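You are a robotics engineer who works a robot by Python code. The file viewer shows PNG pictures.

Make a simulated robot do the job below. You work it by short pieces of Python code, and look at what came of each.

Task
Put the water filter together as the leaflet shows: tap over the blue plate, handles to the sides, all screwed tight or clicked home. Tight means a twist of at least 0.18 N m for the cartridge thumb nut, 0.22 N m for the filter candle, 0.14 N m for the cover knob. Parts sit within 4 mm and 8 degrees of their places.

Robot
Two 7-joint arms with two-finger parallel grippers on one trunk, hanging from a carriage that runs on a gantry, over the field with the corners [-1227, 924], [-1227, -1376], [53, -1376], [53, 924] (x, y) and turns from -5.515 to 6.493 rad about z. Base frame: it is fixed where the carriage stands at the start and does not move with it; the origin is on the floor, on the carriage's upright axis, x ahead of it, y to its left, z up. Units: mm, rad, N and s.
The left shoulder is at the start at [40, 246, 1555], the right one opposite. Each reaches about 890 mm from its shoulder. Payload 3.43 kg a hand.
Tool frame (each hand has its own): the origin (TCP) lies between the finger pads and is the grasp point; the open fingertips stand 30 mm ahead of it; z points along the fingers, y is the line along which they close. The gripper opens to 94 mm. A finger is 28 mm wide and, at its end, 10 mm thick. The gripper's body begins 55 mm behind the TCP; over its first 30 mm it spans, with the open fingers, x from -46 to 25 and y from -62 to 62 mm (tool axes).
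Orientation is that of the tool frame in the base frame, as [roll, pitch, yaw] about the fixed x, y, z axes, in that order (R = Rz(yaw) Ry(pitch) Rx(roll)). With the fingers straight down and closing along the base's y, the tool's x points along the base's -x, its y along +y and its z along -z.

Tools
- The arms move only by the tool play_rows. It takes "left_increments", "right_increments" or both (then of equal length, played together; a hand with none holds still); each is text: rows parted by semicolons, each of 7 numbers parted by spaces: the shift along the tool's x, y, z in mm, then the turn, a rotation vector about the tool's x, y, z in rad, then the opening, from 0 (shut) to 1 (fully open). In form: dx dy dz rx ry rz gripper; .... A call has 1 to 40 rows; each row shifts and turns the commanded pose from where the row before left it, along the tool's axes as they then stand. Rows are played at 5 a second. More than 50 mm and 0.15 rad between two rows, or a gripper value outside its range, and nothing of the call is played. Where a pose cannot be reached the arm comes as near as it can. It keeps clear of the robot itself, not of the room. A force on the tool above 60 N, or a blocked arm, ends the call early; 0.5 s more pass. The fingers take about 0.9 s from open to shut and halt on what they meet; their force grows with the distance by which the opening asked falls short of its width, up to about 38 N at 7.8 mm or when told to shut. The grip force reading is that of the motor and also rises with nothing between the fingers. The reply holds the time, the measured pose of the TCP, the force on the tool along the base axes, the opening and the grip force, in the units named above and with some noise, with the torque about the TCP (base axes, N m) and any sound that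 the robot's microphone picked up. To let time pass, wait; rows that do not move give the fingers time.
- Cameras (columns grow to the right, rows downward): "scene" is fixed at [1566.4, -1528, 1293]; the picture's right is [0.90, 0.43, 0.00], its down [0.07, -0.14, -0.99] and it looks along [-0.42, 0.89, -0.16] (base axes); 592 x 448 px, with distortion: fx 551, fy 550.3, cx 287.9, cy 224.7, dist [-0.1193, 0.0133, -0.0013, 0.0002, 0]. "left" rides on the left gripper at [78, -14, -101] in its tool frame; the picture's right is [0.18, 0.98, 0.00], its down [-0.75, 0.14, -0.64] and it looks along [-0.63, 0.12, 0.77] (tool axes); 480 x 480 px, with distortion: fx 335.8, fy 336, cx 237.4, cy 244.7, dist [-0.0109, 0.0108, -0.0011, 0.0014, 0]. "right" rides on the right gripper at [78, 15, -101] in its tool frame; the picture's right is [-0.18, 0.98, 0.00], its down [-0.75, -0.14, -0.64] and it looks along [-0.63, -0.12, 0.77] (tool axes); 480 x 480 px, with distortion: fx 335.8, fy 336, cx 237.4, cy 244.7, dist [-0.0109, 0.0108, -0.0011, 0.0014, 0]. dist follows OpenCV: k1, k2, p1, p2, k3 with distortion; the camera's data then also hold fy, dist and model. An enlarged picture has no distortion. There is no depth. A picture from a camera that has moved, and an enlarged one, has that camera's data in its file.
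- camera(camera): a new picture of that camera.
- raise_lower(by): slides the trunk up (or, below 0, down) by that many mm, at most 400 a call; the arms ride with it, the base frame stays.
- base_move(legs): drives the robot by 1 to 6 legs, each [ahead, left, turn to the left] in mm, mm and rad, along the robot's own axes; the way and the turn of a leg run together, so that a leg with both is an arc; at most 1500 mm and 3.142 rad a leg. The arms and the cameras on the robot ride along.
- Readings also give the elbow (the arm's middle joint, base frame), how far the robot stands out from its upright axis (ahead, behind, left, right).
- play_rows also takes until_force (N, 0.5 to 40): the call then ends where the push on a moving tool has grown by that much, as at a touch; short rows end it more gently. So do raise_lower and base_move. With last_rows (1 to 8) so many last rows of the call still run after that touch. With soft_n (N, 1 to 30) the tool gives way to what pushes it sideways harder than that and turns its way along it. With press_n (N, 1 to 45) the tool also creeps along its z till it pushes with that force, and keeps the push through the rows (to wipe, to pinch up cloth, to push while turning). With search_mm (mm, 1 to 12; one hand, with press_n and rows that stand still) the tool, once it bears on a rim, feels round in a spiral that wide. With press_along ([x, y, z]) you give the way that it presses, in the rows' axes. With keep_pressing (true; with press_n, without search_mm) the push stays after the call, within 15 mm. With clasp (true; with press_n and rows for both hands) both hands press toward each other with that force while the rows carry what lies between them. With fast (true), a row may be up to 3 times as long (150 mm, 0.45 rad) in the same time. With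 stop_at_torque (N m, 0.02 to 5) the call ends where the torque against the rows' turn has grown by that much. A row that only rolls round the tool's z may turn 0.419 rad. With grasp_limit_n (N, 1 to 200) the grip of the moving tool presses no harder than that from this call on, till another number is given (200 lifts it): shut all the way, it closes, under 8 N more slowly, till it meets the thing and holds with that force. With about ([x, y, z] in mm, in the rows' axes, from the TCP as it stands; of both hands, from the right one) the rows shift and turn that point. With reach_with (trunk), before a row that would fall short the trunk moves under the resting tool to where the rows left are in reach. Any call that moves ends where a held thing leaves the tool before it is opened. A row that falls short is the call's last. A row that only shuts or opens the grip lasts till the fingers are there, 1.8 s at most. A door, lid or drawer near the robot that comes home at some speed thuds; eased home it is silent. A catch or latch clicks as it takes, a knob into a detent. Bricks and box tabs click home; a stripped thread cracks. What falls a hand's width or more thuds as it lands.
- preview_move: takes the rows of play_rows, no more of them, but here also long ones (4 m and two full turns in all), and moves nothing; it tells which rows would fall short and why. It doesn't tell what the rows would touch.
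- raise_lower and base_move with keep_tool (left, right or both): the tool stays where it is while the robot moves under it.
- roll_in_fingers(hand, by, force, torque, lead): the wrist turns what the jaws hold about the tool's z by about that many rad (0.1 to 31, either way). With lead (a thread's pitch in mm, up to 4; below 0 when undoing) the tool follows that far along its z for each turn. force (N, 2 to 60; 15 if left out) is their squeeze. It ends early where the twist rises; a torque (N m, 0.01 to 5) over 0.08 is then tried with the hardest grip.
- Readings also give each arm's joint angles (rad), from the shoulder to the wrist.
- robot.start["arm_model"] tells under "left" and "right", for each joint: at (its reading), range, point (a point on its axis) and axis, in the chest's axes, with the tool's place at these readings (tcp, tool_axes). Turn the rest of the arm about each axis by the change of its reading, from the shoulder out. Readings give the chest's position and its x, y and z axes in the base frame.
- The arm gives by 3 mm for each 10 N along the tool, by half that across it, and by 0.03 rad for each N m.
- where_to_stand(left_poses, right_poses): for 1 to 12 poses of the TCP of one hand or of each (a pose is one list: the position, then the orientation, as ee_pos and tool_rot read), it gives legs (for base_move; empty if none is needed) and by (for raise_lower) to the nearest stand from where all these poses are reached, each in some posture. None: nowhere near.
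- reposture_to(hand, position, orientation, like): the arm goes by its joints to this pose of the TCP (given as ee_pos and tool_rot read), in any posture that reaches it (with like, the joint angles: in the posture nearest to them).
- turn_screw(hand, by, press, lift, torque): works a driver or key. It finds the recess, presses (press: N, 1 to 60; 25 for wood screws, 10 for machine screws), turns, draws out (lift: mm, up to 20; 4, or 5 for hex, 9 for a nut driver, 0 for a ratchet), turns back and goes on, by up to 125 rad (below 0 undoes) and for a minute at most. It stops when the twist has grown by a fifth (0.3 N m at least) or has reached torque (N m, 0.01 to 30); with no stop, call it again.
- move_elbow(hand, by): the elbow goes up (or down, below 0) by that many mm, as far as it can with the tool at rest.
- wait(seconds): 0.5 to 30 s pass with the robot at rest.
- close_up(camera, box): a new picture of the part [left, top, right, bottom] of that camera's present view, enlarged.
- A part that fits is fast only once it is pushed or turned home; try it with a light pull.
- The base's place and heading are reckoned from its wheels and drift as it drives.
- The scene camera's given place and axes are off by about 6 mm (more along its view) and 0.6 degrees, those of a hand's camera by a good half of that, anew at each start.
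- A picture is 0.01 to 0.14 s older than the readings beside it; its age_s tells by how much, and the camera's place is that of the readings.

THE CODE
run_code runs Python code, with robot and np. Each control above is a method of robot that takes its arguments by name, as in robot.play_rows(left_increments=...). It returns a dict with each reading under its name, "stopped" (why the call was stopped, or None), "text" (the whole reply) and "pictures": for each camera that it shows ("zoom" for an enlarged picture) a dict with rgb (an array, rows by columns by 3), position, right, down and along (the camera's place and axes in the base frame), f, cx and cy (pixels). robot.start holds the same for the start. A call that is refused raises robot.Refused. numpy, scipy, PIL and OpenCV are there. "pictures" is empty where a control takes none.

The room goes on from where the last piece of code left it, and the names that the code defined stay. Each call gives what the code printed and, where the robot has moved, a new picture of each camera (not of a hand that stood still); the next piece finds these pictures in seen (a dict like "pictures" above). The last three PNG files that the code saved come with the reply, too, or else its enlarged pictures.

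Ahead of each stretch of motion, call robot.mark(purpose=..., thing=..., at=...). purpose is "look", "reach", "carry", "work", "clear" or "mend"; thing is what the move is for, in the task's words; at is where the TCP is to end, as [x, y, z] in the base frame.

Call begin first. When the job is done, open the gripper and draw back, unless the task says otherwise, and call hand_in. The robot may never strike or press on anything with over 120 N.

Request:
begin()

```text
The code runs in /workdir/runs/start0.
time_s: 0.0
left_ee_pos: [338.5, 429.7, 1069.0]
left_tool_rot: [3.141, -0.001, -3.141]
left_contact_force: [0.1, -0.2, -0.3]
left_wrist_torque: [0.03, -0.01, 0.0]
left_opening: 94.1
left_finger_force: 0.1
left_joint angles: [-0.098, -0.068, 0.559, 1.895, -0.026, -1.777, -0.538]
left_elbow: [32.6, 237.9, 1216.5]
right_ee_pos: [385.8, 62.1, 1048.6]
right_tool_rot: [3.141, 0.0, -3.141]
right_contact_force: [0.8, 0.2, -0.8]
right_wrist_torque: [0.0, 0.02, 0.01]
right_opening: 93.8
right_finger_force: 0.1
right_joint angles: [0.157, -0.147, -0.689, 1.461, -0.113, -1.677, 0.815]
right_elbow: [114.5, -176.9, 1229.4]
trunk travel left (down, up): [-708.0, 73.0]
robot x, y, heading: [3.2, 0.9, -0.001]
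stands out: [441.0, 94.0, 492.0, 311.0]
chest position: [0.2, 0.1, 1555.1]
chest axes: [[1.0, 0.0, 0.0], [0.0, 1.0, 0.0], [0.0, 0.0, 1.0]]
at 0 s; pictures: scene, right, left
```

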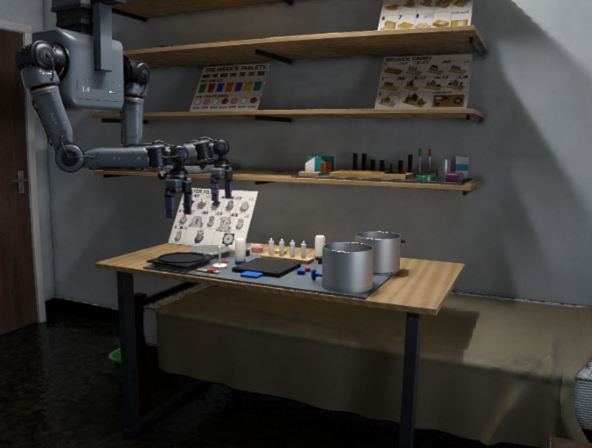

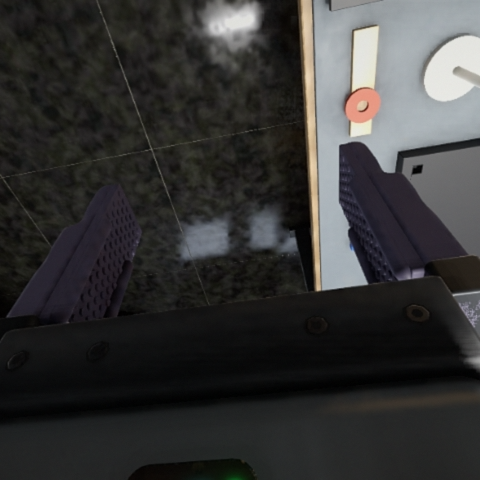

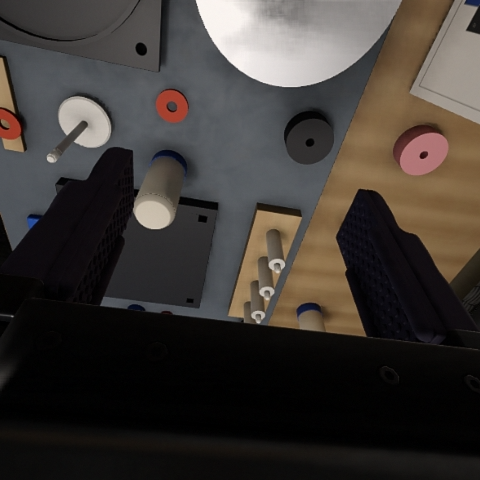

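```python
import numpy as np, cv2
from PIL import Image
print(robot.start.keys())
print(robot.start['arm_model'])
for k,v in robot.start['pictures'].items():
    print(k,{a:b for a,b in v.items() if a!='rgb'})
r=robot.close_up(camera='scene',box=[160,170,270,255])
Image.fromarray(r['pictures']['zoom']['rgb']).save('a.png')
print(r['pictures']['zoom']['rgb'].shape)
r=robot.close_up(camera='scene',box=[130,210,280,310])
Image.fromarray(r['pictures']['zoom']['rgb']).save('b.png')
r=robot.close_up(camera='scene',box=[260,210,410,310])
Image.fromarray(r['pictures']['zoom']['rgb']).save('c.png')
```

```text
dict_keys(['stopped', 'text', 'time_s', 'left_ee_pos', 'left_tool_rot', 'left_contact_force', 'left_wrist_torque', 'left_opening', 'left_finger_force', 'left_joint angles', 'left_elbow', 'right_ee_pos', 'right_tool_rot', 'right_contact_force', 'right_wrist_torque', 'right_opening', 'right_finger_force', 'right_joint angles', 'right_elbow', 'trunk travel left (down, up)', 'robot x, y, heading', 'stands out', 'chest position', 'chest axes', 'pictures', 'arm_model'])
{'left': {'at': [-0.09826, -0.06772, 0.55851, 1.89508, -0.02566, -1.77587, -0.53704], 'range': [[-1.15192, 2.96706], [-0.40143, 2.56563], [-2.56563, 2.56563], [0.03491, 2.51327], [-1.46608, 1.46608], [-2.00713, 2.00713], [-3.00197, 3.00197]], 'point': [[40.0, 173.2, 0.0], [40.0, 246.2, 0.0], [30.1, 239.3, -100.9], [33.1, 239.8, -340.1], [272.9, 391.0, -313.1], [338.7, 430.1, -297.1], [338.7, 430.1, -352.1]], 'axis': [[0.0, -1.0, 0.0], [0.9952, 0.0, -0.098], [0.0978, 0.0677, 0.9929], [0.5329, -0.8461, 0.0052], [-0.175, -0.1042, 0.979], [0.5115, -0.8593, 0.0], [0.0, 0.0, 1.0]], 'slides': [False, False, False, False, False, False, False], 'tcp': [338.7, 430.1, -487.1], 'tool_axes': [[-1.0, 0.0001, 0.0], [0.0001, 1.0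, 0.0], [0.0, 0.0, -1.0]]}, 'right': {'at': [0.15743, -0.14748, -0.68941, 1.46067, -0.11275, -1.67639, 0.81472], 'range': [[-1.15192, 2.96706], [-0.40143, 2.56563], [-2.56563, 2.56563], [0.03491, 2.51327], [-1.46608, 1.46608], [-2.00713, 2.00713], [-3.00197, 3.00197]], 'point': [[40.0, -173.2, 0.0], [40.0, -246.2, 0.0], [55.8, -231.3, -99.3], [115.9, -176.7, -324.3], [333.3, 7.2, -325.8], [386.6, 63.8, -317.5], [386.6, 63.8, -372.5]], 'axis': [[0.0, -1.0, 0.0], [-0.9876, 0.0, -0.1568], [0.1551, 0.1469, -0.9769], [0.646, -0.7632, -0.0122], [0.0721, 0.0769, -0.9944], [0.7274, -0.6862, -0.0003], [-0.0003, 0.0002, -1.0]], 'slides': [False, False, False, False, False, False, False], 'tcp': [386.5, 63.8, -507.5], 'tool_axes': [[-1.0, 0.0003, 0.0003], [0.0003, 1.0, 0.0002], [-0.0003, 0.0002, -1.0]]}}
scene {'position': array([ 1566.4, -1528. ,  1293. ]), 'right': array([0.9032, 0.4292, 0.    ]), 'down': array([ 0.0679, -0.1429, -0.9874]), 'along': array([-0.4238,  0.8918, -0.1583]), 'f': 551.0, 'cx': 287.9, 'cy': 224.7, 'fy': 550.3, 'dist': array([-0.1193,  0.0133, -0.0013,  0.0002,  0.    ]), 'model': 'radial', 'age_s': 0.04}
right {'position': array([ 308.7,   77.9, 1147.9]), 'right': array([0.1862, 0.9826, 0.0011]), 'down': array([ 0.7529, -0.1434,  0.6423]), 'along': array([ 0.6313, -0.1188, -0.7664]), 'f': 335.8, 'cx': 237.4, 'cy': 244.7, 'fy': 336.0, 'dist': array([-0.0109,  0.0108, -0.0011,  0.0014,  0.    ]), 'model': 'radial', 'age_s': 0.023}
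left {'position': array([ 260.7,  415.7, 1168.6]), 'right': array([-1.846e-01,  9.828e-01,  7.000e-04]), 'down': array([0.7527, 0.1409, 0.6431]), 'along': array([ 0.6319,  0.1193, -0.7658]), 'f': 335.8, 'cx': 237.4, 'cy': 244.7, 'fy': 336.0, 'dist': array([-0.0109,  0.0108, -0.0011,  0.0014,  0.    ]), 'model': 'radial', 'age_s': 0.028}
(450, 592, 3)
at 0 s; pictures: a.png, b.png, c.png
```

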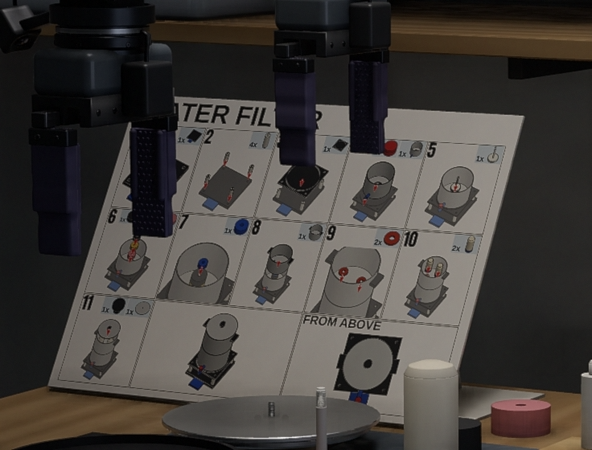

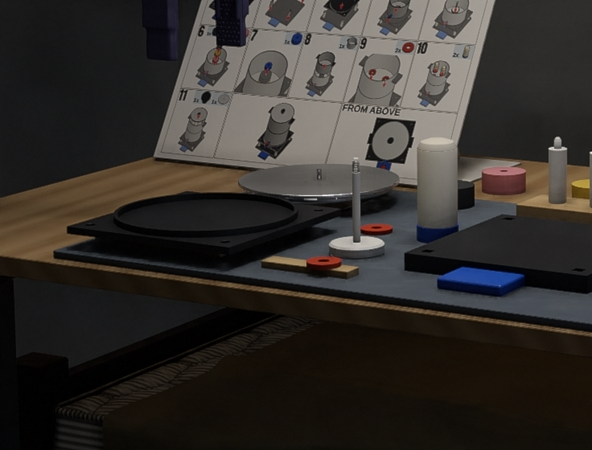

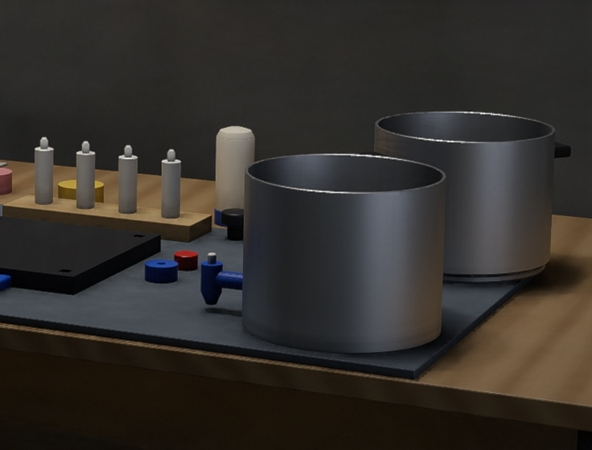

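```python
def zoom(cam,box,name=None):
    r=robot.close_up(camera=cam,box=box)
    p=r['pictures']['zoom']
    if name: Image.fromarray(p['rgb']).save(name)
    return p
zoom('scene',[178,188,222,221],'a.png')
zoom('scene',[212,190,256,223],'b.png')
zoom('scene',[168,210,226,254],'c.png')
```

```text
at 0 s; pictures: a.png, b.png, c.png
```

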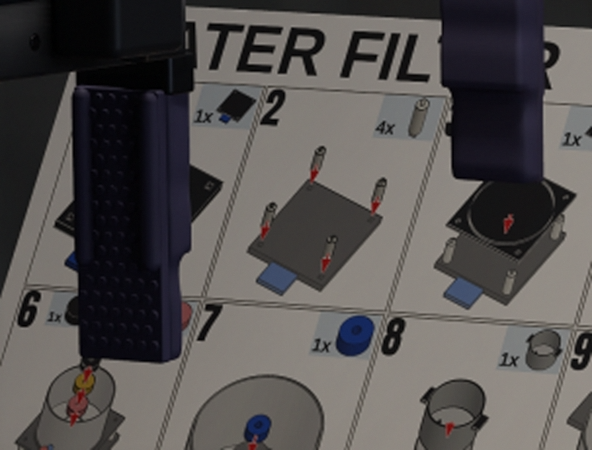

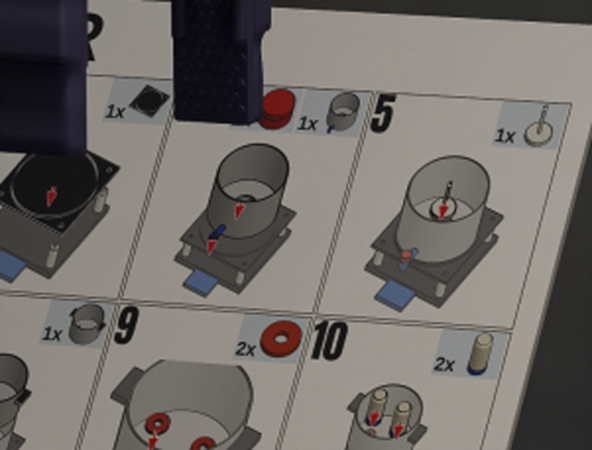

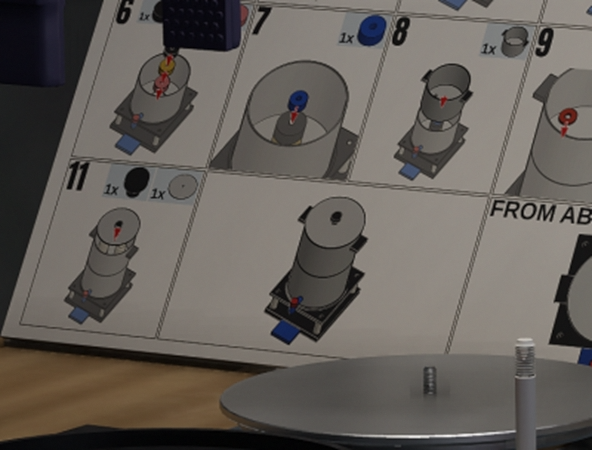

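```python
zoom('scene',[174,207,200,227],'a.png')
zoom('scene',[214,226,246,250],'b.png')
zoom('scene',[212,210,250,234],'c.png')
```

```text
at 0 s; pictures: a.png, b.png, c.png
```

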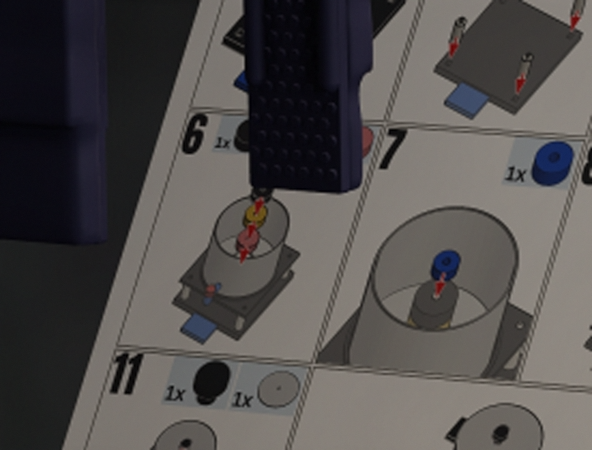

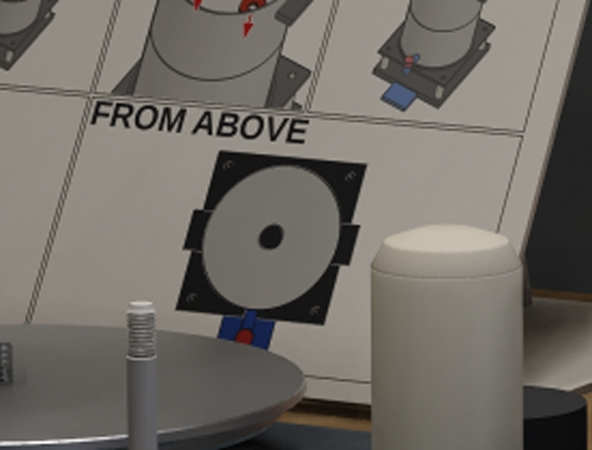

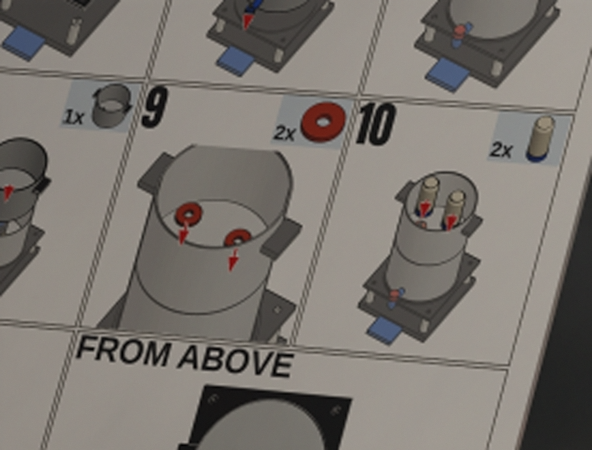

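```python
zoom('scene',[185,232,260,288],'a.png')
zoom('scene',[245,228,320,284],'b.png')
zoom('scene',[285,228,360,296],'c.png')
```

```text
at 0 s; pictures: a.png, b.png, c.png
```

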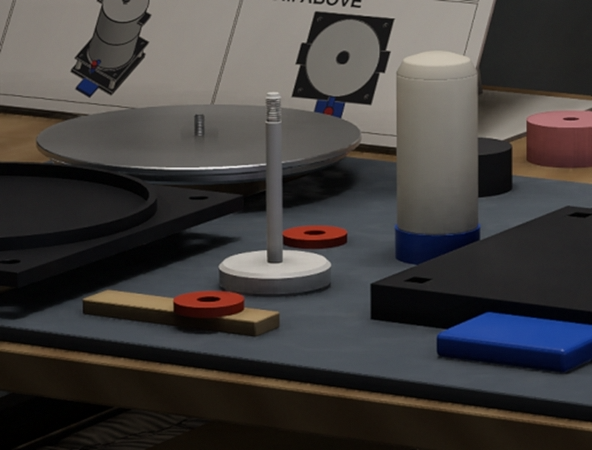

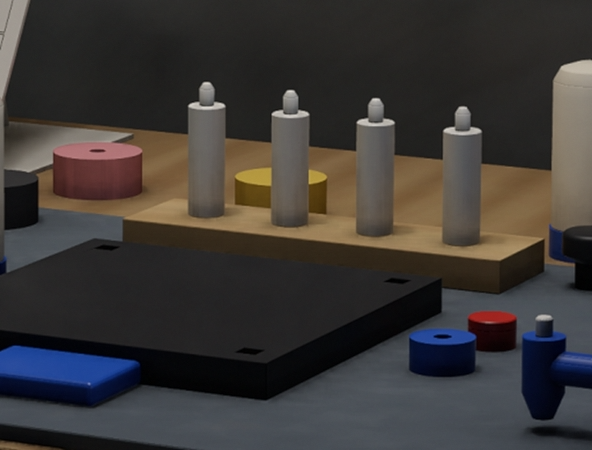

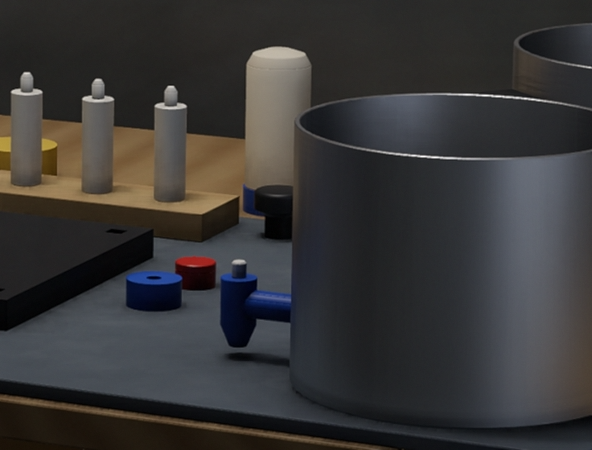

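```python
zoom('left',[0,0,240,240],'a.png')
zoom('left',[240,0,480,240],'b.png')
zoom('left',[120,140,340,360],'c.png')
```

```text
at 0 s; pictures: a.png, b.png, c.png
```

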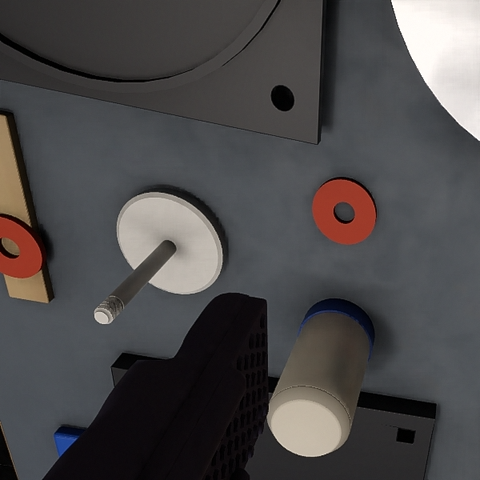

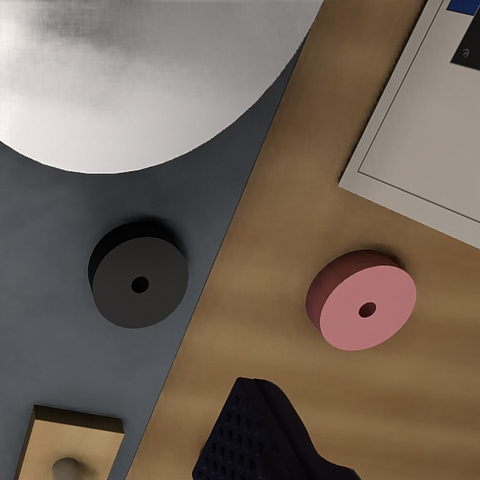

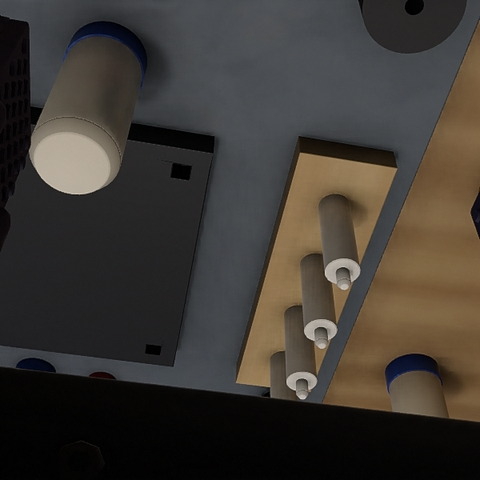

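```python
from scipy.spatial.transform import Rotation as Rot
def ray(p,u,v):
    K=np.array([[p['f'],0,p['cx']],[0,p.get('fy',p['f']),p['cy']],[0,0,1.]])
    if 'dist' in p and p['dist'] is not None:
        x,y=cv2.undistortPoints(np.array([[[u,v]]],float),K,np.array(p['dist'],float))[0,0]
    else:
        x,y=(u-p['cx'])/p['f'],(v-p['cy'])/p.get('fy',p['f'])
    d=x*np.array(p['right'])+y*np.array(p['down'])+np.array(p['along'])
    return np.array(p['position'],float),d/np.linalg.norm(d)
def onz(p,u,v,z):
    o,d=ray(p,u,v); return o+d*(z-o[2])/d[2]
def tri(obs):
    A=np.zeros((3,3));b=np.zeros(3);rs=[]
    for p,u,v in obs:
        o,d=ray(p,u,v);M=np.eye(3)-np.outer(d,d);A+=M;b+=M@o;rs.append((o,M))
    X=np.linalg.solve(A,b)
    return X,[round(float(np.linalg.norm(M@(X-o))),1) for o,M in rs]
def proj(p,X):
    X=np.atleast_2d(np.array(X,float))-np.array(p['position'])
    c=np.stack([X@np.array(p['right']),X@np.array(p['down']),X@np.array(p['along'])],1)
    K=np.array([[p['f'],0,p['cx']],[0,p.get('fy',p['f']),p['cy']],[0,0,1.]])
    d=np.array(p['dist'],float) if 'dist' in p and p['dist'] is not None else np.zeros(5)
    uv,_=cv2.projectPoints(c,np.zeros(3),np.zeros(3),K,d)
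    return uv[:,0,:]
np.set_printoptions(precision=1,suppress=True)
S1=zoom('scene',[185,232,260,288]);S2=zoom('scene',[245,228,320,284]);S3=zoom('scene',[285,228,360,296])
L1=zoom('left',[0,0,240,240]);L2=zoom('left',[240,0,480,240]);L3=zoom('left',[120,140,340,360])
print({k:v for k,v in L1.items() if k!='rgb'})
R0=robot.start['pictures']['right'];L0=robot.start['pictures']['left'];S0=robot.start['pictures']['scene']
R1=zoom('right',[280,0,480,200],'a.png')
print('rod top',tri([(S1,273,93),(L1,103,316)]))
print('washer2',tri([(S1,314,233),(L1,344,212)]))
print('washer1',tri([(S1,209,299),(L1,8,247)]),tri([(S1,209,299),(R0,363,105)]),tri([(L1,8,247),(R0,363,105)]))
print('pink',tri([(S2,98,151),(L2,367,310)]))
print('leg1 top',tri([(S2,207,83),(L3,344,285)]))
print('leg2 top',tri([(S2,290,91),(L3,321,344)]))
print('leg3 top',tri([(S2,376,99),(L3,302,395)]))
print('hole back left',tri([(S2,108,247),(L3,181,172)]))
print('hole back right',tri([(S2,398,281),(L3,153,350)]))
print('candle top',tri([(S1,436,55),(L1,308,427)]))
print('tp hole',tri([(S1,198,198),(L1,283,98)]))
print('base hole FL',tri([(S1,418,279),(R0,417,169)]))
```

```text
{'position': array([ 260.7,  415.7, 1168.6]), 'right': array([-0.2,  1. ,  0. ]), 'down': array([0.8, 0.1, 0.6]), 'along': array([ 0.6,  0.1, -0.8]), 'f': 667.8, 'cx': 474.7, 'cy': 487.3, 'age_s': 0.028}
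rod top (array([422. , 269.7, 881.4]), [6.3, 6.3])
washer2 (array([386.6, 363.4, 787.4]), [7.2, 7.2])
washer1 (array([438.8, 182. , 796.2]), [5.6, 5.6]) (array([437.2, 179.8, 797.7]), [3.5, 3.5]) (array([443.1, 183.8, 794. ]), [1.4, 1.4])
pink (array([382.5, 654.8, 798.7]), [9.4, 9.4])
leg1 top (array([525.3, 512. , 874.5]), [8.3, 8.3])
leg2 top (array([574.9, 511.2, 874.7]), [8.4, 8.4])
leg3 top (array([624.7, 511.3, 874.7]), [8.3, 8.3])
hole back left (array([518.5, 414.6, 802.3]), [8.3, 8.3])
hole back right (array([683.7, 413.8, 802.8]), [8.9, 8.9])
candle top (array([459.9, 365.6, 889.5]), [7.0, 7.0])
tp hole (array([333.5, 334.2, 805.8]), [6.5, 6.5])
base hole FL (array([517.5, 240.9, 803.4]), [3.7, 3.7])
at 0 s; pictures: a.png
```

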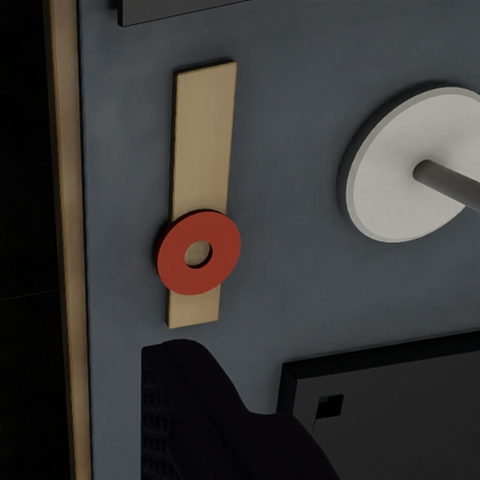

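```python
def RT(r,h):
    return Rot.from_euler('xyz',r[h+'_tool_rot']).as_matrix(),np.array(r[h+'_ee_pos'],float)
st=robot.start
for h,p in (('left',L0),('right',R0)):
    R,t=RT(st,h)
    for q in ([0,47,30],[0,-47,30],[14,47,30],[-14,47,30],[14,-47,30],[-14,-47,30],[0,0,0],[0,0,30]):
        print(h,q,proj(p,t+R@np.array(q)))
RF1=zoom('right',[20,160,200,340],'a.png');RF2=zoom('right',[300,120,480,300],'b.png')
S4=zoom('scene',[310,220,420,303],'c.png')
```

```text
left [0, 47, 30] [[335.7 209.7]]
left [0, -47, 30] [[128.8 176.3]]
left [14, 47, 30] [[347.5 183.4]]
left [-14, 47, 30] [[325.1 233.1]]
left [14, -47, 30] [[128.1 145.8]]
left [-14, -47, 30] [[129.4 203.3]]
left [0, 0, 0] [[235.6 235.4]]
left [0, 0, 30] [[235.9 193.6]]
right [0, 47, 30] [[342.1 175.9]]
right [0, -47, 30] [[135.  210.1]]
right [14, 47, 30] [[342.5 145.2]]
right [-14, 47, 30] [[341.8 203. ]]
right [14, -47, 30] [[122.8 183.9]]
right [-14, -47, 30] [[145.8 233.5]]
right [0, 0, 0] [[234.  235.5]]
right [0, 0, 30] [[234.5 193.6]]
at 0 s; pictures: a.png, b.png, c.png
```

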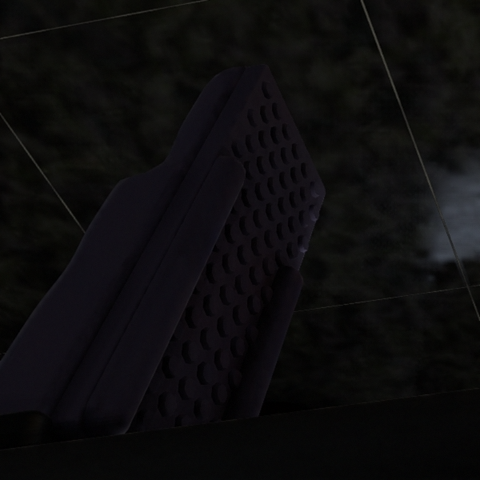

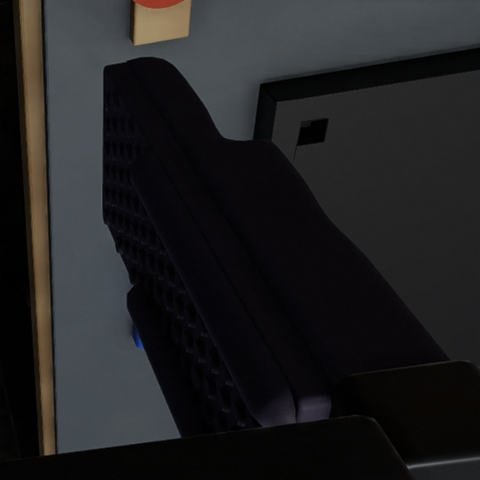

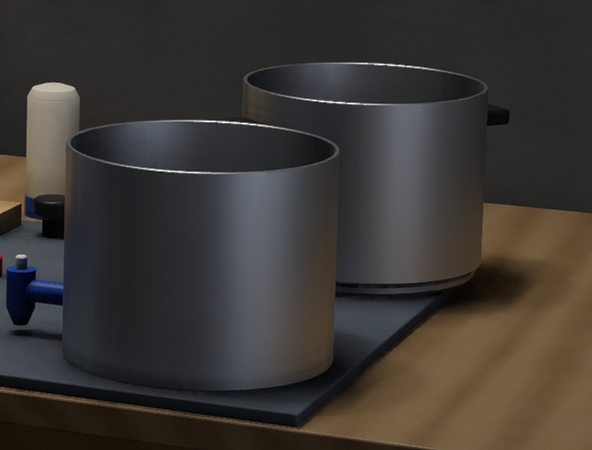

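```python
from scipy.optimize import least_squares
def adj(p,e):
    # e: shift (3, camera axes) and rotation vector (3, camera axes)
    C=np.stack([p['right'],p['down'],p['along']],1).astype(float)
    U,_,Vt=np.linalg.svd(C);C=U@Vt
    q=dict(p);q['position']=np.array(p['position'])+C@e[:3]
    C2=C@Rot.from_rotvec(e[3:6]).as_matrix()
    q['right'],q['down'],q['along']=C2.T
    return q
obs0={
'rod':[('s',S1,273,93),('l',L1,103,316)],
'w2':[('s',S1,314,233),('l',L1,344,212)],
'w1':[('s',S1,209,299),('l',L1,8,247),('r',R1,198,253)],
'pink':[('s',S2,98,151),('l',L2,367,310)],
'leg1':[('s',S2,207,83),('l',L3,344,285)],
'leg2':[('s',S2,290,91),('l',L3,321,344)],
'leg3':[('s',S2,376,99),('l',L3,302,395)],
'hBL':[('s',S2,108,247),('l',L3,181,172)],
'hBR':[('s',S2,398,281),('l',L3,153,350)],
'hFL':[('s',S1,418,279),('r',R1,330,406)],
'cFL':[('s',S1,372,282),('r',R1,296,377)],
'cBL':[('s',S2,96,239),('l',L3,213,152)],
'cBR':[('s',S2,441,278),('l',L3,175,366)],
'tph':[('s',S1,198,198),('l',L1,283,98)],
'tpc':[('s',S1,243,197),('l',L1,318,144)],
'rodb':[('s',S1,274,261),('l',L1,169,247),('r',R1,424,172)],
'stick':[('s',S1,279,313),('l',L1,49,303),('r',R1,218,321)],
}
names=list(obs0)
X0=np.array([tri([(p,u,v) for c,p,u,v in obs0[n]])[0] for n in names])
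def res(x):
    E={'s':x[:6],'l':x[6:12],'r':x[12:18]};X=x[18:].reshape(-1,3);out=[]
    for i,n in enumerate(names):
        for c,p,u,v in obs0[n]:
            out+=list((proj(adj(p,E[c]),X[i])[0]-[u,v])/1.5)
    out+=list(E['s'][:3]/[4,4,8])+list(E['s'][3:]/0.007)
    for c in 'lr': out+=list(E[c][:3]/2.2)+list(E[c][3:]/0.004)
    z=lambda n:X[names.index(n),2]
    out+=[(z(a)-z(b))/0.3 for a,b in (('leg1','leg2'),('leg2','leg3'),('hBL','hBR'),('hBL','hFL'),('hBL','cFL'),('hBL','cBL'),('hBL','cBR'),('tph','tpc'))]
    return np.array(out)
s=least_squares(res,np.r_[np.zeros(18),X0.ravel()],x_scale='jac')
np.set_printoptions(precision=4,suppress=True);print(s.x[:18].reshape(3,6),s.cost)
np.set_printoptions(precision=1,suppress=True)
for n,X in zip(names,s.x[18:].reshape(-1,3)):print(n,X)
ES=s.x[:6];EL=s.x[6:12];ER=s.x[12:18]
```

```text
[[-1.144   1.0128 -5.3506  0.0045  0.0049 -0.009 ]
 [-2.0207 -1.1087  1.2607  0.0022 -0.0013 -0.0022]
 [ 2.4626  0.7054 -1.9082 -0.0007  0.0048 -0.0002]] 10.323186423990368
rod [424.1 273.  885.9]
w2 [390.3 365.1 792.5]
w1 [440.8 186.  800.6]
pink [387.5 655.2 802.8]
leg1 [530.1 513.1 877.7]
leg2 [580.  512.4 877.7]
leg3 [630.2 512.5 877.7]
hBL [522.5 415.9 805.7]
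hBR [688.6 414.8 805.8]
hFL [521.5 249.1 805.8]
cFL [504.4 232.2 805.7]
cBL [505.6 433.  805.6]
cBR [704.2 433.  805.7]
tph [337.2 336.3 811. ]
tpc [354.1 353.  810.9]
rodb [424.7 272.3 800.3]
stick [474.3 197.6 795.3]
at 0 s; pictures: none, as the robot has not moved
```

```python
A=lambda p,e:adj(p,e)
s1,s2,s3,s4=[A(p,ES) for p in (S1,S2,S3,S4)];s0=A(S0,ES)
l0,l1,l2,l3=[A(p,EL) for p in (L0,L1,L2,L3)]
def zat(p,u,v,xy):
    o,d=ray(p,u,v);t=np.dot(np.array(xy)-o[:2],d[:2])/np.dot(d[:2],d[:2]);return o+d*t
print('base FL bottom',zat(s1,372,318,[504.4,232.2]))
print('base BR bottom',zat(s2,441,309,[704.2,433]))
print('base FR top',onz(s2,268,363,805.7),'bottom',zat(s2,268,399,[704,232.5]))
zm=789.5
def circ(p,pts,z):
    P=np.array([onz(p,u,v,z)[:2] for u,v in pts]);A_=np.c_[2*P,np.ones(len(P))];w=np.linalg.lstsq(A_,(P**2).sum(1),rcond=None)[0]
    r=np.sqrt(w[2]+w[0]**2+w[1]**2);return w[:2],r,np.abs(np.linalg.norm(P-w[:2],axis=1)-r).max()
print('lower pot bottom',[onz(s4,u,v,zm) for u,v in ((63,352),(333,362),(200,390))])
for z in (915,925,935,945):
    print(z,circ(s4,[(66,143),(340,150),(200,121),(200,173),(120,124),(280,128),(120,167),(290,168)],z),circ(s4,[(243,80),(488,86),(365,63),(365,104),(300,99),(430,103)],z))
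print('upper pot bottom',[onz(s4,u,v,zm) for u,v in ((472,275),(370,294))])
print('blue nut',onz(s2,442,337,zm+16),onz(s2,409,365,zm),onz(s2,476,365,zm))
print('red',onz(s2,468,341,zm),onz(s2,517,341,zm))
print('knob',onz(s3,279,235,zm))
print('candle2',onz(s3,278,210,zm-4))
print('yellow',onz(s2,235,176,802.8),onz(s2,327,176,802.8))
print('black',onz(l2,140,285,807))
print('leaflet corner',onz(l2,339,185,786))
SA=A(zoom('scene',[160,170,270,255]),ES);SB=A(zoom('scene',[130,210,280,310]),ES)
print('leaflet BL',onz(SA,49,386,786))
for y in (680,700,750,800): 
    o,d=ray(SA,524,115);print(o+d*(y-o[1])/d[1])
print('table corners',[onz(s0,u,v,785) for u,v in ((96,262),(438,309),(464,264),(165,244))])
print('lid',[onz(s1,u,v,812) for u,v in ((37,143),(361,137),(199,135))])
print('lid l',circ(l0,[(196,0),(215,50),(240,72),(290,87),(340,72),(380,35),(402,0)],812))
print('top plate',[onz(SB,u,v,811) for u,v in ((68,226),(230,254),(340,207))])
```

```text
base FL bottom [505.  232.6 788.4]
base BR bottom [704.3 433.  789.1]
base FR top [705.7 231.  805.7] bottom [704.9 232.9 788. ]
lower pot bottom [array([886.6, 201.3, 789.5]), array([1051.5,  258.7,  789.5]), array([996.3, 156.7, 789.5])]
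915 (array([943.8, 298.3]), np.float64(90.59938571257752), np.float64(3.631327659355108)) (array([972.3, 591.4]), np.float64(91.40206431173868), np.float64(1.4655956971903379))
925 (array([960.3, 249.9]), np.float64(88.20160466181468), np.float64(3.535221834981783)) (array([988. , 535.2]), np.float64(88.98303976666222), np.float64(1.4268076020819365))
935 (array([976.8, 201.4]), np.float64(85.80382361106064), np.float64(3.439116010614697)) (array([1003.8,  478.9]), np.float64(86.56401522160628), np.float64(1.3880195069539525))
945 (array([993.3, 152.9]), np.float64(83.406042560295), np.float64(3.343010186229222)) (array([1019.6,  422.7]), np.float64(84.14499067654067), np.float64(1.3492314118378488))
upper pot bottom [array([1073.2,  537. ,  789.5]), array([1022.6,  446.8,  789.5])]
blue nut [756.4 316.  805.5] [738.7 317.3 789.5] [767.3 332.1 789.5]
red [744.4 375.  789.5] [765.8 386.1 789.5]
knob [752.4 518.1 789.5]
candle2 [718.3 601.3 785.5]
yellow [490.8 626.3 802.8] [536.9 650.8 802.8]
black [396.3 520.7 807. ]
leaflet corner [331.  613.8 786. ]
leaflet BL [-82.9 606.1 786. ]
[ 376.4  680.  1054.4]
[ 365.7  700.  1052.3]
[ 338.8  750.  1046.9]
[ 311.8  800.  1041.5]
table corners [array([-87.2, 121.1, 785. ]), array([1303. ,  119.4,  785. ]), array([1290.5,  802.6,  785. ]), array([-81.7, 578.8, 785. ])]
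lid [array([180.4, 414. , 812. ]), array([330.1, 512.6, 812. ]), array([247.1, 474.9, 812. ])]
lid l (array([254.8, 464.1]), np.float64(90.78094218778664), np.float64(1.8662945336034795))
top plate [array([153.7, 156.3, 811. ]), array([370.6, 131. , 811. ]), array([347.2, 362.3, 811. ])]
at 0 s; pictures: 027_zoom.png, 028_zoom.png
```

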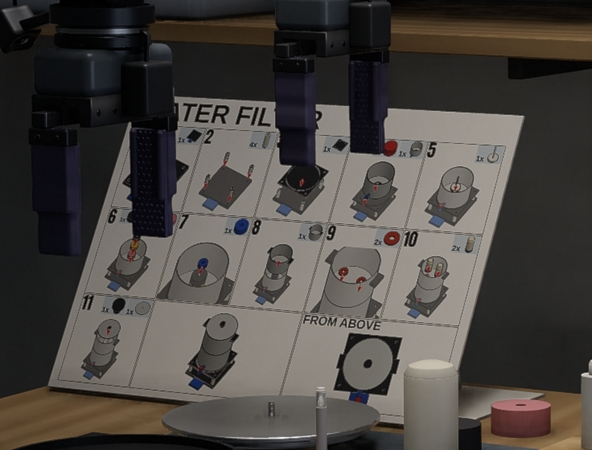

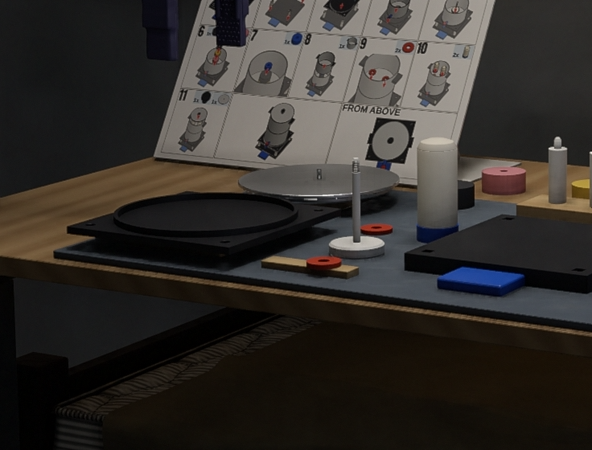

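```python
last=[robot.start]
def show(r,hs=('left','right')):
    last[0]=r
    print('t',r.get('time_s'),'stopped:',r.get('stopped'))
    for h in hs:
        print(h,'pos',r[h+'_ee_pos'],'rot',r[h+'_tool_rot'],'F',r[h+'_contact_force'],'T',r[h+'_wrist_torque'],'open',r[h+'_opening'],'grip',r[h+'_finger_force'])
        print('   q',r[h+'_joint angles'],'elbow',r[h+'_elbow'])
    for l in r['text'].split('\n'):
        if not l.startswith(('left_','right_','time_s','trunk travel','robot x','stands out','chest')): print('  |',l)
robot.mark(purpose='reach',thing='legs',at=[338,430,1069])
r=robot.base_move(legs=[[49,170,0]],keep_tool='both');show(r);print(r['robot x, y, heading'],r['chest position'])
r=robot.raise_lower(by=-240,keep_tool='both');show(r);print(r['text'])
```

```text
t 1.9 stopped: None
left pos [338.7, 431.0, 1068.0] rot [3.141, -0.001, -3.141] F [-0.4, 0.1, 0.3] T [-0.03, 0.02, -0.02] open 94.1 grip 0.1
   q [-0.194, -0.099, 0.45, 1.988, -0.019, -1.77, -0.442] elbow [13.4, 272.5, 1218.5]
right pos [386.6, 64.1, 1048.0] rot [3.141, 0.0, -3.141] F [-0.2, 0.3, -0.4] T [-0.01, 0.02, 0.01] open 93.8 grip 0.0
   q [0.068, -0.072, -0.63, 1.606, -0.133, -1.703, 0.764] elbow [103.0, -158.4, 1222.0]
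  | cut short: leg 1
[11.7, 44.0, -0.0] [11.7, 44.2, 1556.2]
t 2.4 stopped: None
left pos [338.9, 431.2, 1068.1] rot [3.141, -0.001, -3.141] F [0.2, -0.1, -0.2] T [-0.01, 0.0, 0.01] open 94.1 grip 0.1
   q [-0.194, -0.099, 0.45, 1.986, -0.019, -1.77, -0.442] elbow [13.4, 272.5, 1218.5]
right pos [386.6, 63.9, 1047.9] rot [3.141, 0.0, -3.141] F [0.4, 0.1, -0.5] T [0.02, 0.03, 0.01] open 93.8 grip 0.1
   q [0.068, -0.072, -0.63, 1.606, -0.133, -1.703, 0.764] elbow [97.4, -158.6, 1221.0]
  | left hand out of reach, approached as far as the arm can: row 1
time_s: 2.4
left_ee_pos: [338.9, 431.2, 1068.1]
left_tool_rot: [3.141, -0.001, -3.141]
left_contact_force: [0.2, -0.1, -0.2]
left_wrist_torque: [-0.01, 0.0, 0.01]
left_opening: 94.1
left_finger_force: 0.1
left_joint angles: [-0.194, -0.099, 0.45, 1.986, -0.019, -1.77, -0.442]
left_elbow: [13.4, 272.5, 1218.5]
left hand out of reach, approached as far as the arm can: row 1
right_ee_pos: [386.6, 63.9, 1047.9]
right_tool_rot: [3.141, 0.0, -3.141]
right_contact_force: [0.4, 0.1, -0.5]
right_wrist_torque: [0.02, 0.03, 0.01]
right_opening: 93.8
right_finger_force: 0.1
right_joint angles: [0.068, -0.072, -0.63, 1.606, -0.133, -1.703, 0.764]
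right_elbow: [97.4, -158.6, 1221.0]
trunk travel left (down, up): [-708.0, 73.0]
robot x, y, heading: [11.7, 44.1, -0.0]
stands out: [428.0, 94.0, 447.0, 311.0]
chest position: [11.7, 44.3, 1556.2]
chest axes: [[1.0, 0.0, 0.0], [0.0, 1.0, 0.0], [0.0, 0.0, 1.0]]
at 2 s; pictures: scene
```

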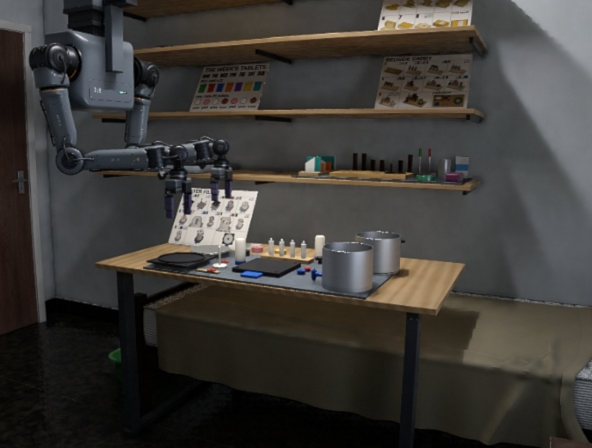

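```python
for rows in ("0 0 -50 0 0 0 1","0 0 -200 0 0 0 1","30 -100 0 0 0 0 1","-200 80 200 0 0 0 1","-340 -180 200 0 0 0 1"):
    p=robot.preview_move(left_increments=rows);print(rows,'->',p['text'])
D=[3.1416,0,3.1416]
w=robot.where_to_stand(left_poses=[[530,513,855]+D,[680,512,855]+D,[688,249,855]+D,[522,249,900]+D,[254,343,840]+D],right_poses=[[254,163,840]+D,[605,242,910]+D]);print(w)
```

```text
0 0 -50 0 0 0 1 -> left hand would fall short: row 1 (row 1: the arm would meet the robot's body; short by 51.0 mm and 0.0 rad; another posture of the arm reaches the last pose; with reach_with the robot looks for a place from which the rows are in reach)
0 0 -200 0 0 0 1 -> left hand would fall short: row 1 (row 1: the arm would meet the robot's body; short by 201.0 mm and 0.0 rad; another posture of the arm reaches the last pose; with reach_with the robot looks for a place from which the rows are in reach)
30 -100 0 0 0 0 1 -> every row is in reach
-200 80 200 0 0 0 1 -> left hand would fall short: row 1 (row 1: the arm is stretched; short by 27.0 mm and 0.0 rad; the last pose is in reach with the trunk moved by -150.0 mm; with reach_with the robot looks for a place from which the rows are in reach)
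-340 -180 200 0 0 0 1 -> left hand would fall short: row 1 (row 1: the arm is stretched; short by 108.0 mm and 0.0 rad; the last pose is in reach with the trunk moved by -200.0 mm; with reach_with the robot looks for a place from which the rows are in reach)
{'stopped': None, 'text': 'legs: None\nby: None', 'legs': None, 'by': None, 'pictures': {}}
at 2 s; pictures: scene
```

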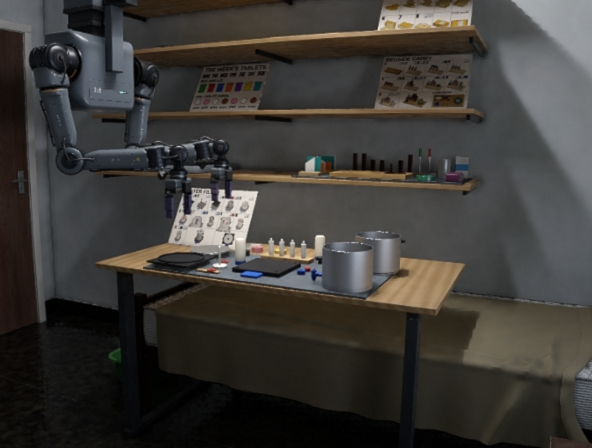

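```python
zoom('scene',[20,20,260,220],'a.png');zoom('scene',[130,120,250,220],'b.png')
AM=robot.start['arm_model']
def fk(h,q,chest=None):
    m=AM[h];R=np.eye(3);t=np.zeros(3);pts=[]
    for i in range(7):
        p=np.array(m['point'][i]);a=np.array(m['axis'][i]);a=a/np.linalg.norm(a)
        pts.append(R@p+t)
        Ri=Rot.from_rotvec(a*(q[i]-m['at'][i])).as_matrix()
        t=t+R@(p-Ri@p);R=R@Ri
    T=np.array(m['tool_axes']).T;U,_,Vt=np.linalg.svd(T);T=U@Vt
    P=R@np.array(m['tcp'])+t;Rt=R@T;pts=np.array(pts)
    if chest is not None:
        C=Rot.from_euler('z',chest[3]).as_matrix();c=np.array(chest[:3]);return C@P+c,C@Rt,pts@C.T+c
    return P,Rt,pts
r=last[0]
for h in ('left','right'):
    print(fk(h,r[h+'_joint angles'],list(r['chest position'])+[0]))
    print(fk(h,np.zeros(7)))
import time
t0=time.time()
for rows in ("0 0 0 0 0 0.5 1","0 0 0 0 0 -0.5 1","-50 0 0 0 0 0 1","50 0 0 0 0 0 1","0 50 0 0 0 0 1","0 -50 0 0 0 0 1","0 0 0 0 0.2 0 1","0 0 0 0 -0.2 0 1","0 0 0 0 0 1.5 1;0 0 -150 0 0 0 1","0 0 0 0 0 -1.5 1;0 0 -150 0 0 0 1","-100 0 -100 0 0 0 1"):
    p=robot.preview_move(left_increments=rows);print(rows,'->',p['text'])
print(time.time()-t0,p.keys())
```

```text
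(array([ 337.3,  429.1, 1069. ]), array([[-1.,  0., -0.],
       [ 0.,  1., -0.],
       [ 0., -0., -1.]]), array([[  51.7,  217.5, 1556.2],
       [  51.7,  290.5, 1556.2],
       [  32.3,  280.4, 1457. ],
       [  14.1,  270.6, 1218.6],
       [ 268.2,  396.6, 1243.5],
       [ 337.6,  429.2, 1259. ],
       [ 337.5,  429.2, 1204. ]]))
(array([  40. ,  246.2, -890. ]), array([[-1.,  0., -0.],
       [ 0.,  1., -0.],
       [ 0., -0., -1.]]), array([[  40. ,  173.2,    0. ],
       [  40. ,  246.2,    0. ],
       [  40. ,  246.2, -101.6],
       [  71.3,  246.2, -338.8],
       [  40. ,  246.2, -621.8],
       [  40. ,  246.2, -700. ],
       [  40. ,  246.2, -755. ]]))
(array([ 385.3,   63.1, 1049. ]), array([[-1., -0.,  0.],
       [-0.,  1.,  0.],
       [-0.,  0., -1.]]), array([[  51.7, -128.9, 1556.2],
       [  51.7, -201.9, 1556.2],
       [  58.6, -194.6, 1455.1],
       [  99.8, -159.1, 1222.1],
       [ 329.4,    9.2, 1228.5],
       [ 385.2,   62.9, 1239. ],
       [ 385.3,   63. , 1184. ]]))
(array([  40.1, -246.2, -890. ]), array([[-1.,  0.,  0.],
       [ 0.,  1.,  0.],
       [-0.,  0., -1.]]), array([[  40. , -173.2,    0. ],
       [  40. , -246.2,    0. ],
       [  40. , -246.2, -101.6],
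       [  71.3, -246.1, -338.8],
       [  40.1, -246.3, -621.8],
       [  40.1, -246.2, -700. ],
       [  40.1, -246.2, -755. ]]))
0 0 0 0 0 0.5 1 -> every row is in reach
0 0 0 0 0 -0.5 1 -> left hand would fall short: row 1 (row 1: the arm would meet the robot's body; short by 0.0 mm and 0.367 rad; another posture of the arm reaches the last pose; with reach_with the robot looks for a place from which the rows are in reach)
-50 0 0 0 0 0 1 -> every row is in reach
50 0 0 0 0 0 1 -> every row is in reach
0 50 0 0 0 0 1 -> every row is in reach
0 -50 0 0 0 0 1 -> every row is in reach
0 0 0 0 0.2 0 1 -> left hand would fall short: row 1 (row 1: the arm would meet the robot's body; short by 0.0 mm and 0.209 rad; another posture of the arm reaches the last pose; with reach_with the robot looks for a place from which the rows are in reach)
0 0 0 0 -0.2 0 1 -> every row is in reach
0 0 0 0 0 1.5 1;0 0 -150 0 0 0 1 -> left hand would fall short: row 2 (row 2: joint 6 at its end (1 is at the shoulder); short by 68.0 mm and 0.0 rad; another posture of the arm reaches the last pose; with reach_with the robot looks for a place from which the rows are in reach)
0 0 0 0 0 -1.5 1;0 0 -150 0 0 0 1 -> left hand would fall short: row 1, 2 (row 1: the arm would meet the robot's body; short by 0.0 mm and 1.361 rad; another posture of the arm reaches the last pose; with reach_with the robot looks for a place from which the rows are in reach)
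-100 0 -100 0 0 0 1 -> left hand would fall short: row 1 (row 1: the arm would meet the robot's body; short by 118.0 mm and 0.0 rad; another posture of the arm reaches the last pose; with reach_with the robot looks for a place from which the rows are in reach)
3.3880975246429443 dict_keys(['stopped', 'text', 'left hand would fall short', 'pictures'])
at 2 s; pictures: scene, a.png, b.png
```

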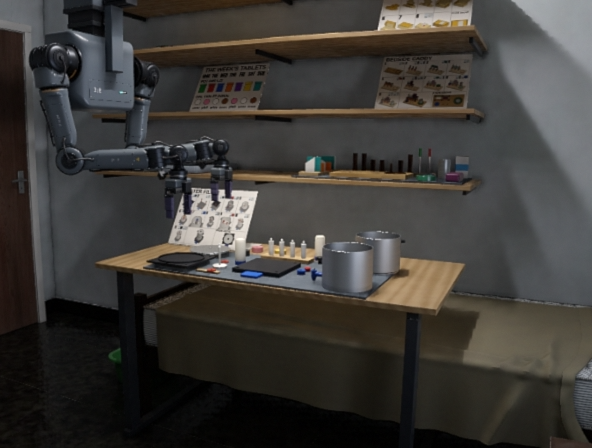

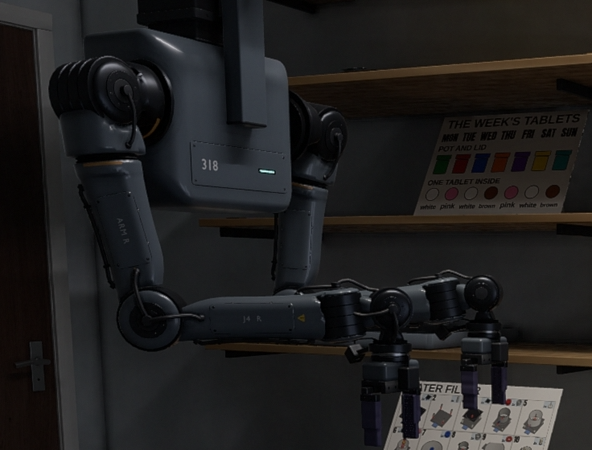

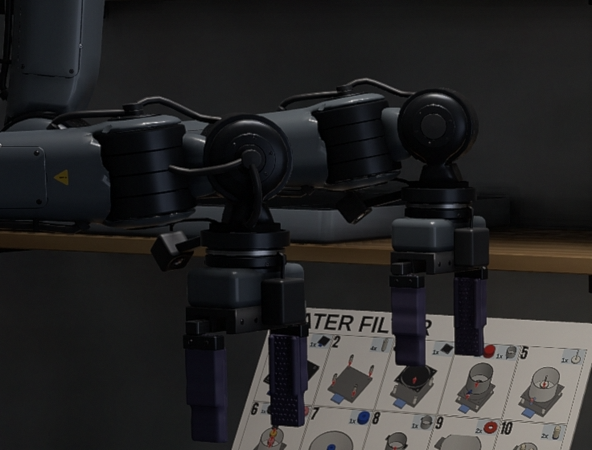

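```python
from scipy.spatial.transform import Slerp
def Rd(yaw_deg=0.):
    # fingers down; yaw 0: closing along y, camera on the -x side
    return Rot.from_euler('z',np.radians(yaw_deg)).as_matrix()@np.diag([-1.,1,-1])
def dense(wps,blend):
    # wps: list of (pos,R,grip); returns dense samples with rounded corners
    P=[np.array(w[0],float) for w in wps];n=len(P)
    L=[np.linalg.norm(P[i+1]-P[i]) for i in range(n-1)]
    if not hasattr(blend,'__len__'): blend=[blend]*n
    else: blend=[0]+list(blend)
    fr=[(0,0)]*n
    for i in range(1,n-1):
        b=min(blend[i],0.5*L[i-1] if i>1 else 0.9*L[0],0.5*L[i] if i<n-2 else 0.9*L[i])
        fr[i]=(b/max(L[i-1],1e-9),b/max(L[i],1e-9))
    lin=lambda u:P[min(int(u),n-2)]+(u-min(int(u),n-2))*(P[min(int(u),n-2)+1]-P[min(int(u),n-2)])
    us=np.linspace(0,n-1,200*(n-1)+1);out=[]
    for u in us:
        p=lin(u)
        for i in range(1,n-1):
            a,b=fr[i]
            if a>0 and b>0 and i-a<u<i+b:
                t=0.5*(u-(i-a))/a if u<i else 0.5+0.5*(u-i)/b
                p=(1-t)**2*lin(i-a)+2*t*(1-t)*P[i]+t*t*lin(i+b)
        out.append(p)
    Rs=Slerp(np.arange(n),Rot.from_matrix([w[1] for w in wps]))(us)
    G=np.interp(us,np.arange(n),[w[2] for w in wps])
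    return np.array(out),Rs,G
def sample(D,v,w,N=None,ease=2.0):
    Pp,Rs,G=D
    ds=np.maximum(np.linalg.norm(np.diff(Pp,axis=0),axis=1)/v,(Rs[:-1].inv()*Rs[1:]).magnitude()/w)+1e-7
    ds=np.maximum(ds,np.abs(np.diff(G))/0.25)
    S=np.r_[0,np.cumsum(ds)];T=S[-1]
    if N is None: N=max(2,int(np.ceil(T+min(ease,T+0.5))))
    e=min(ease,N/2.);t=np.linspace(0,N,N*20+1)
    vel=np.clip(np.minimum(t,N-t)/e,0,1);pos=np.r_[0,np.cumsum((vel[1:]+vel[:-1])/2)];pos=pos/pos[-1]*T
    s=pos[20::20];idx=np.interp(s,S,np.arange(len(S)))
    Pq=np.stack([np.interp(idx,np.arange(len(S)),Pp[:,k]) for k in range(3)],1)
    Rq=Slerp(np.arange(len(S)),Rs)(np.clip(idx,0,len(S)-1)).as_matrix()
    return list(zip(Pq,Rq,np.interp(idx,np.arange(len(S)),G)))
def rows_from(p0,R0,poses):
    out=[]
    for p,R,g in poses:
        d=R0.T@(np.array(p)-p0);rv=Rot.from_matrix(R0.T@R).as_rotvec()
        out.append('%.3f %.3f %.3f %.5f %.5f %.5f %.4f'%(*d,*rv,np.clip(g,0,1)));p0,R0=np.array(p,float),R
    return ';'.join(out)
grip={'left':1.0,'right':1.0}
def cur(h):
    R,t=RT(last[0],h);return t,R
def chest(r=None):
    r=r or last[0];return np.array(list(r['chest position'])+[r['robot x, y, heading'][2]])
def prev(stand=None,**hw):
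    # preview waypoints (world), as if the robot had ridden to 'stand' [x,y,z,heading]
    c=chest();kw={}
    for h,wps in hw.items():
        p0,R0=cur(h)
        if stand is not None:
            Cz=Rot.from_euler('z',c[3]-stand[3]).as_matrix()
            wps=[(Cz@(np.array(w[0],float)-stand[:3])+c[:3],Cz@w[1],1) for w in wps]
        kw[h+'_increments']=rows_from(p0,R0,[(w[0],w[1],1) for w in wps])
    return robot.preview_move(**kw)['text']
SAa=np.array([53,200,1410,np.radians(-15)])
Y=Rd(0)
legs_xy=[(530,513),(580,512.5),(630,512.5),(680,512)];holes=[(522,249),(688,249),(522,416),(688,415)]
W=[]
for l,hh in zip(legs_xy,holes):
    W+=[([*l,920],Y),([*l,855],Y),([*l,885],Y),([*hh,885],Y),([*hh,855],Y),([*hh,920],Y)]
print(prev(SAa,left=W))
for a in (0,-20,-45):
    u=np.array([-np.sin(np.radians(a)),np.cos(np.radians(a))])*92
    tp=[(254,253,900),(254,253,842),(254,253,960),(605,332,960),(605,332,905)]
    WL=[([x+u[0],y+u[1],z],Rd(a)) for x,y,z in tp];WR=[([x-u[0],y-u[1],z],Rd(a)) for x,y,z in tp]
    print(a,prev(SAa,left=WL,right=WR))
```

```text
left hand would fall short: row 1, 6 (row 1: the arm would meet the robot's body; short by 7.0 mm and 0.035 rad; another posture of the arm reaches the last pose; with reach_with the robot looks for a place from which the rows are in reach)
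0 left hand would fall short: row 4, 5 (row 4: the arm would meet the robot's body; short by 204.0 mm and 0.0 rad; another posture of the arm reaches the last pose; with reach_with the robot looks for a place from which the rows are in reach)
right hand would fall short: row 4, 5 (row 4: the arm would meet the robot's body; short by 182.0 mm and 0.0 rad; no clear posture reaches the last pose from here; it does with the tool turned by [0.454, -0.262, 0.0] rad about the base axes; with reach_with the robot looks for a place from which the rows are in reach)
-20 left hand would fall short: row 4, 5 (row 4: the arm would meet the robot's body; short by 299.0 mm and 0.0 rad; another posture of the arm reaches the last pose; with reach_with the robot looks for a place from which the rows are in reach)
right hand would fall short: row 4, 5 (row 4: the arm would meet the robot's body; short by 146.0 mm and 0.0 rad; no clear posture reaches the last pose from here; it does with the tool turned by [0.175, -0.192, 0.0] rad about the base axes; with reach_with the robot looks for a place from which the rows are in reach)
-45 left hand would fall short: row 4 (row 4: the arm would meet the robot's body; short by 360.0 mm and 0.0 rad; another posture of the arm reaches the last pose; with reach_with the robot looks for a place from which the rows are in reach)
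right hand would fall short: row 4, 5 (row 4: the arm would meet the other arm; short by 212.0 mm and 0.0 rad; no clear posture reaches the last pose from here; it does with the tool turned by [0.227, -0.14, 0.0] rad about the base axes; with reach_with the robot looks for a place from which the rows are in reach)
at 2 s; pictures: scene
```

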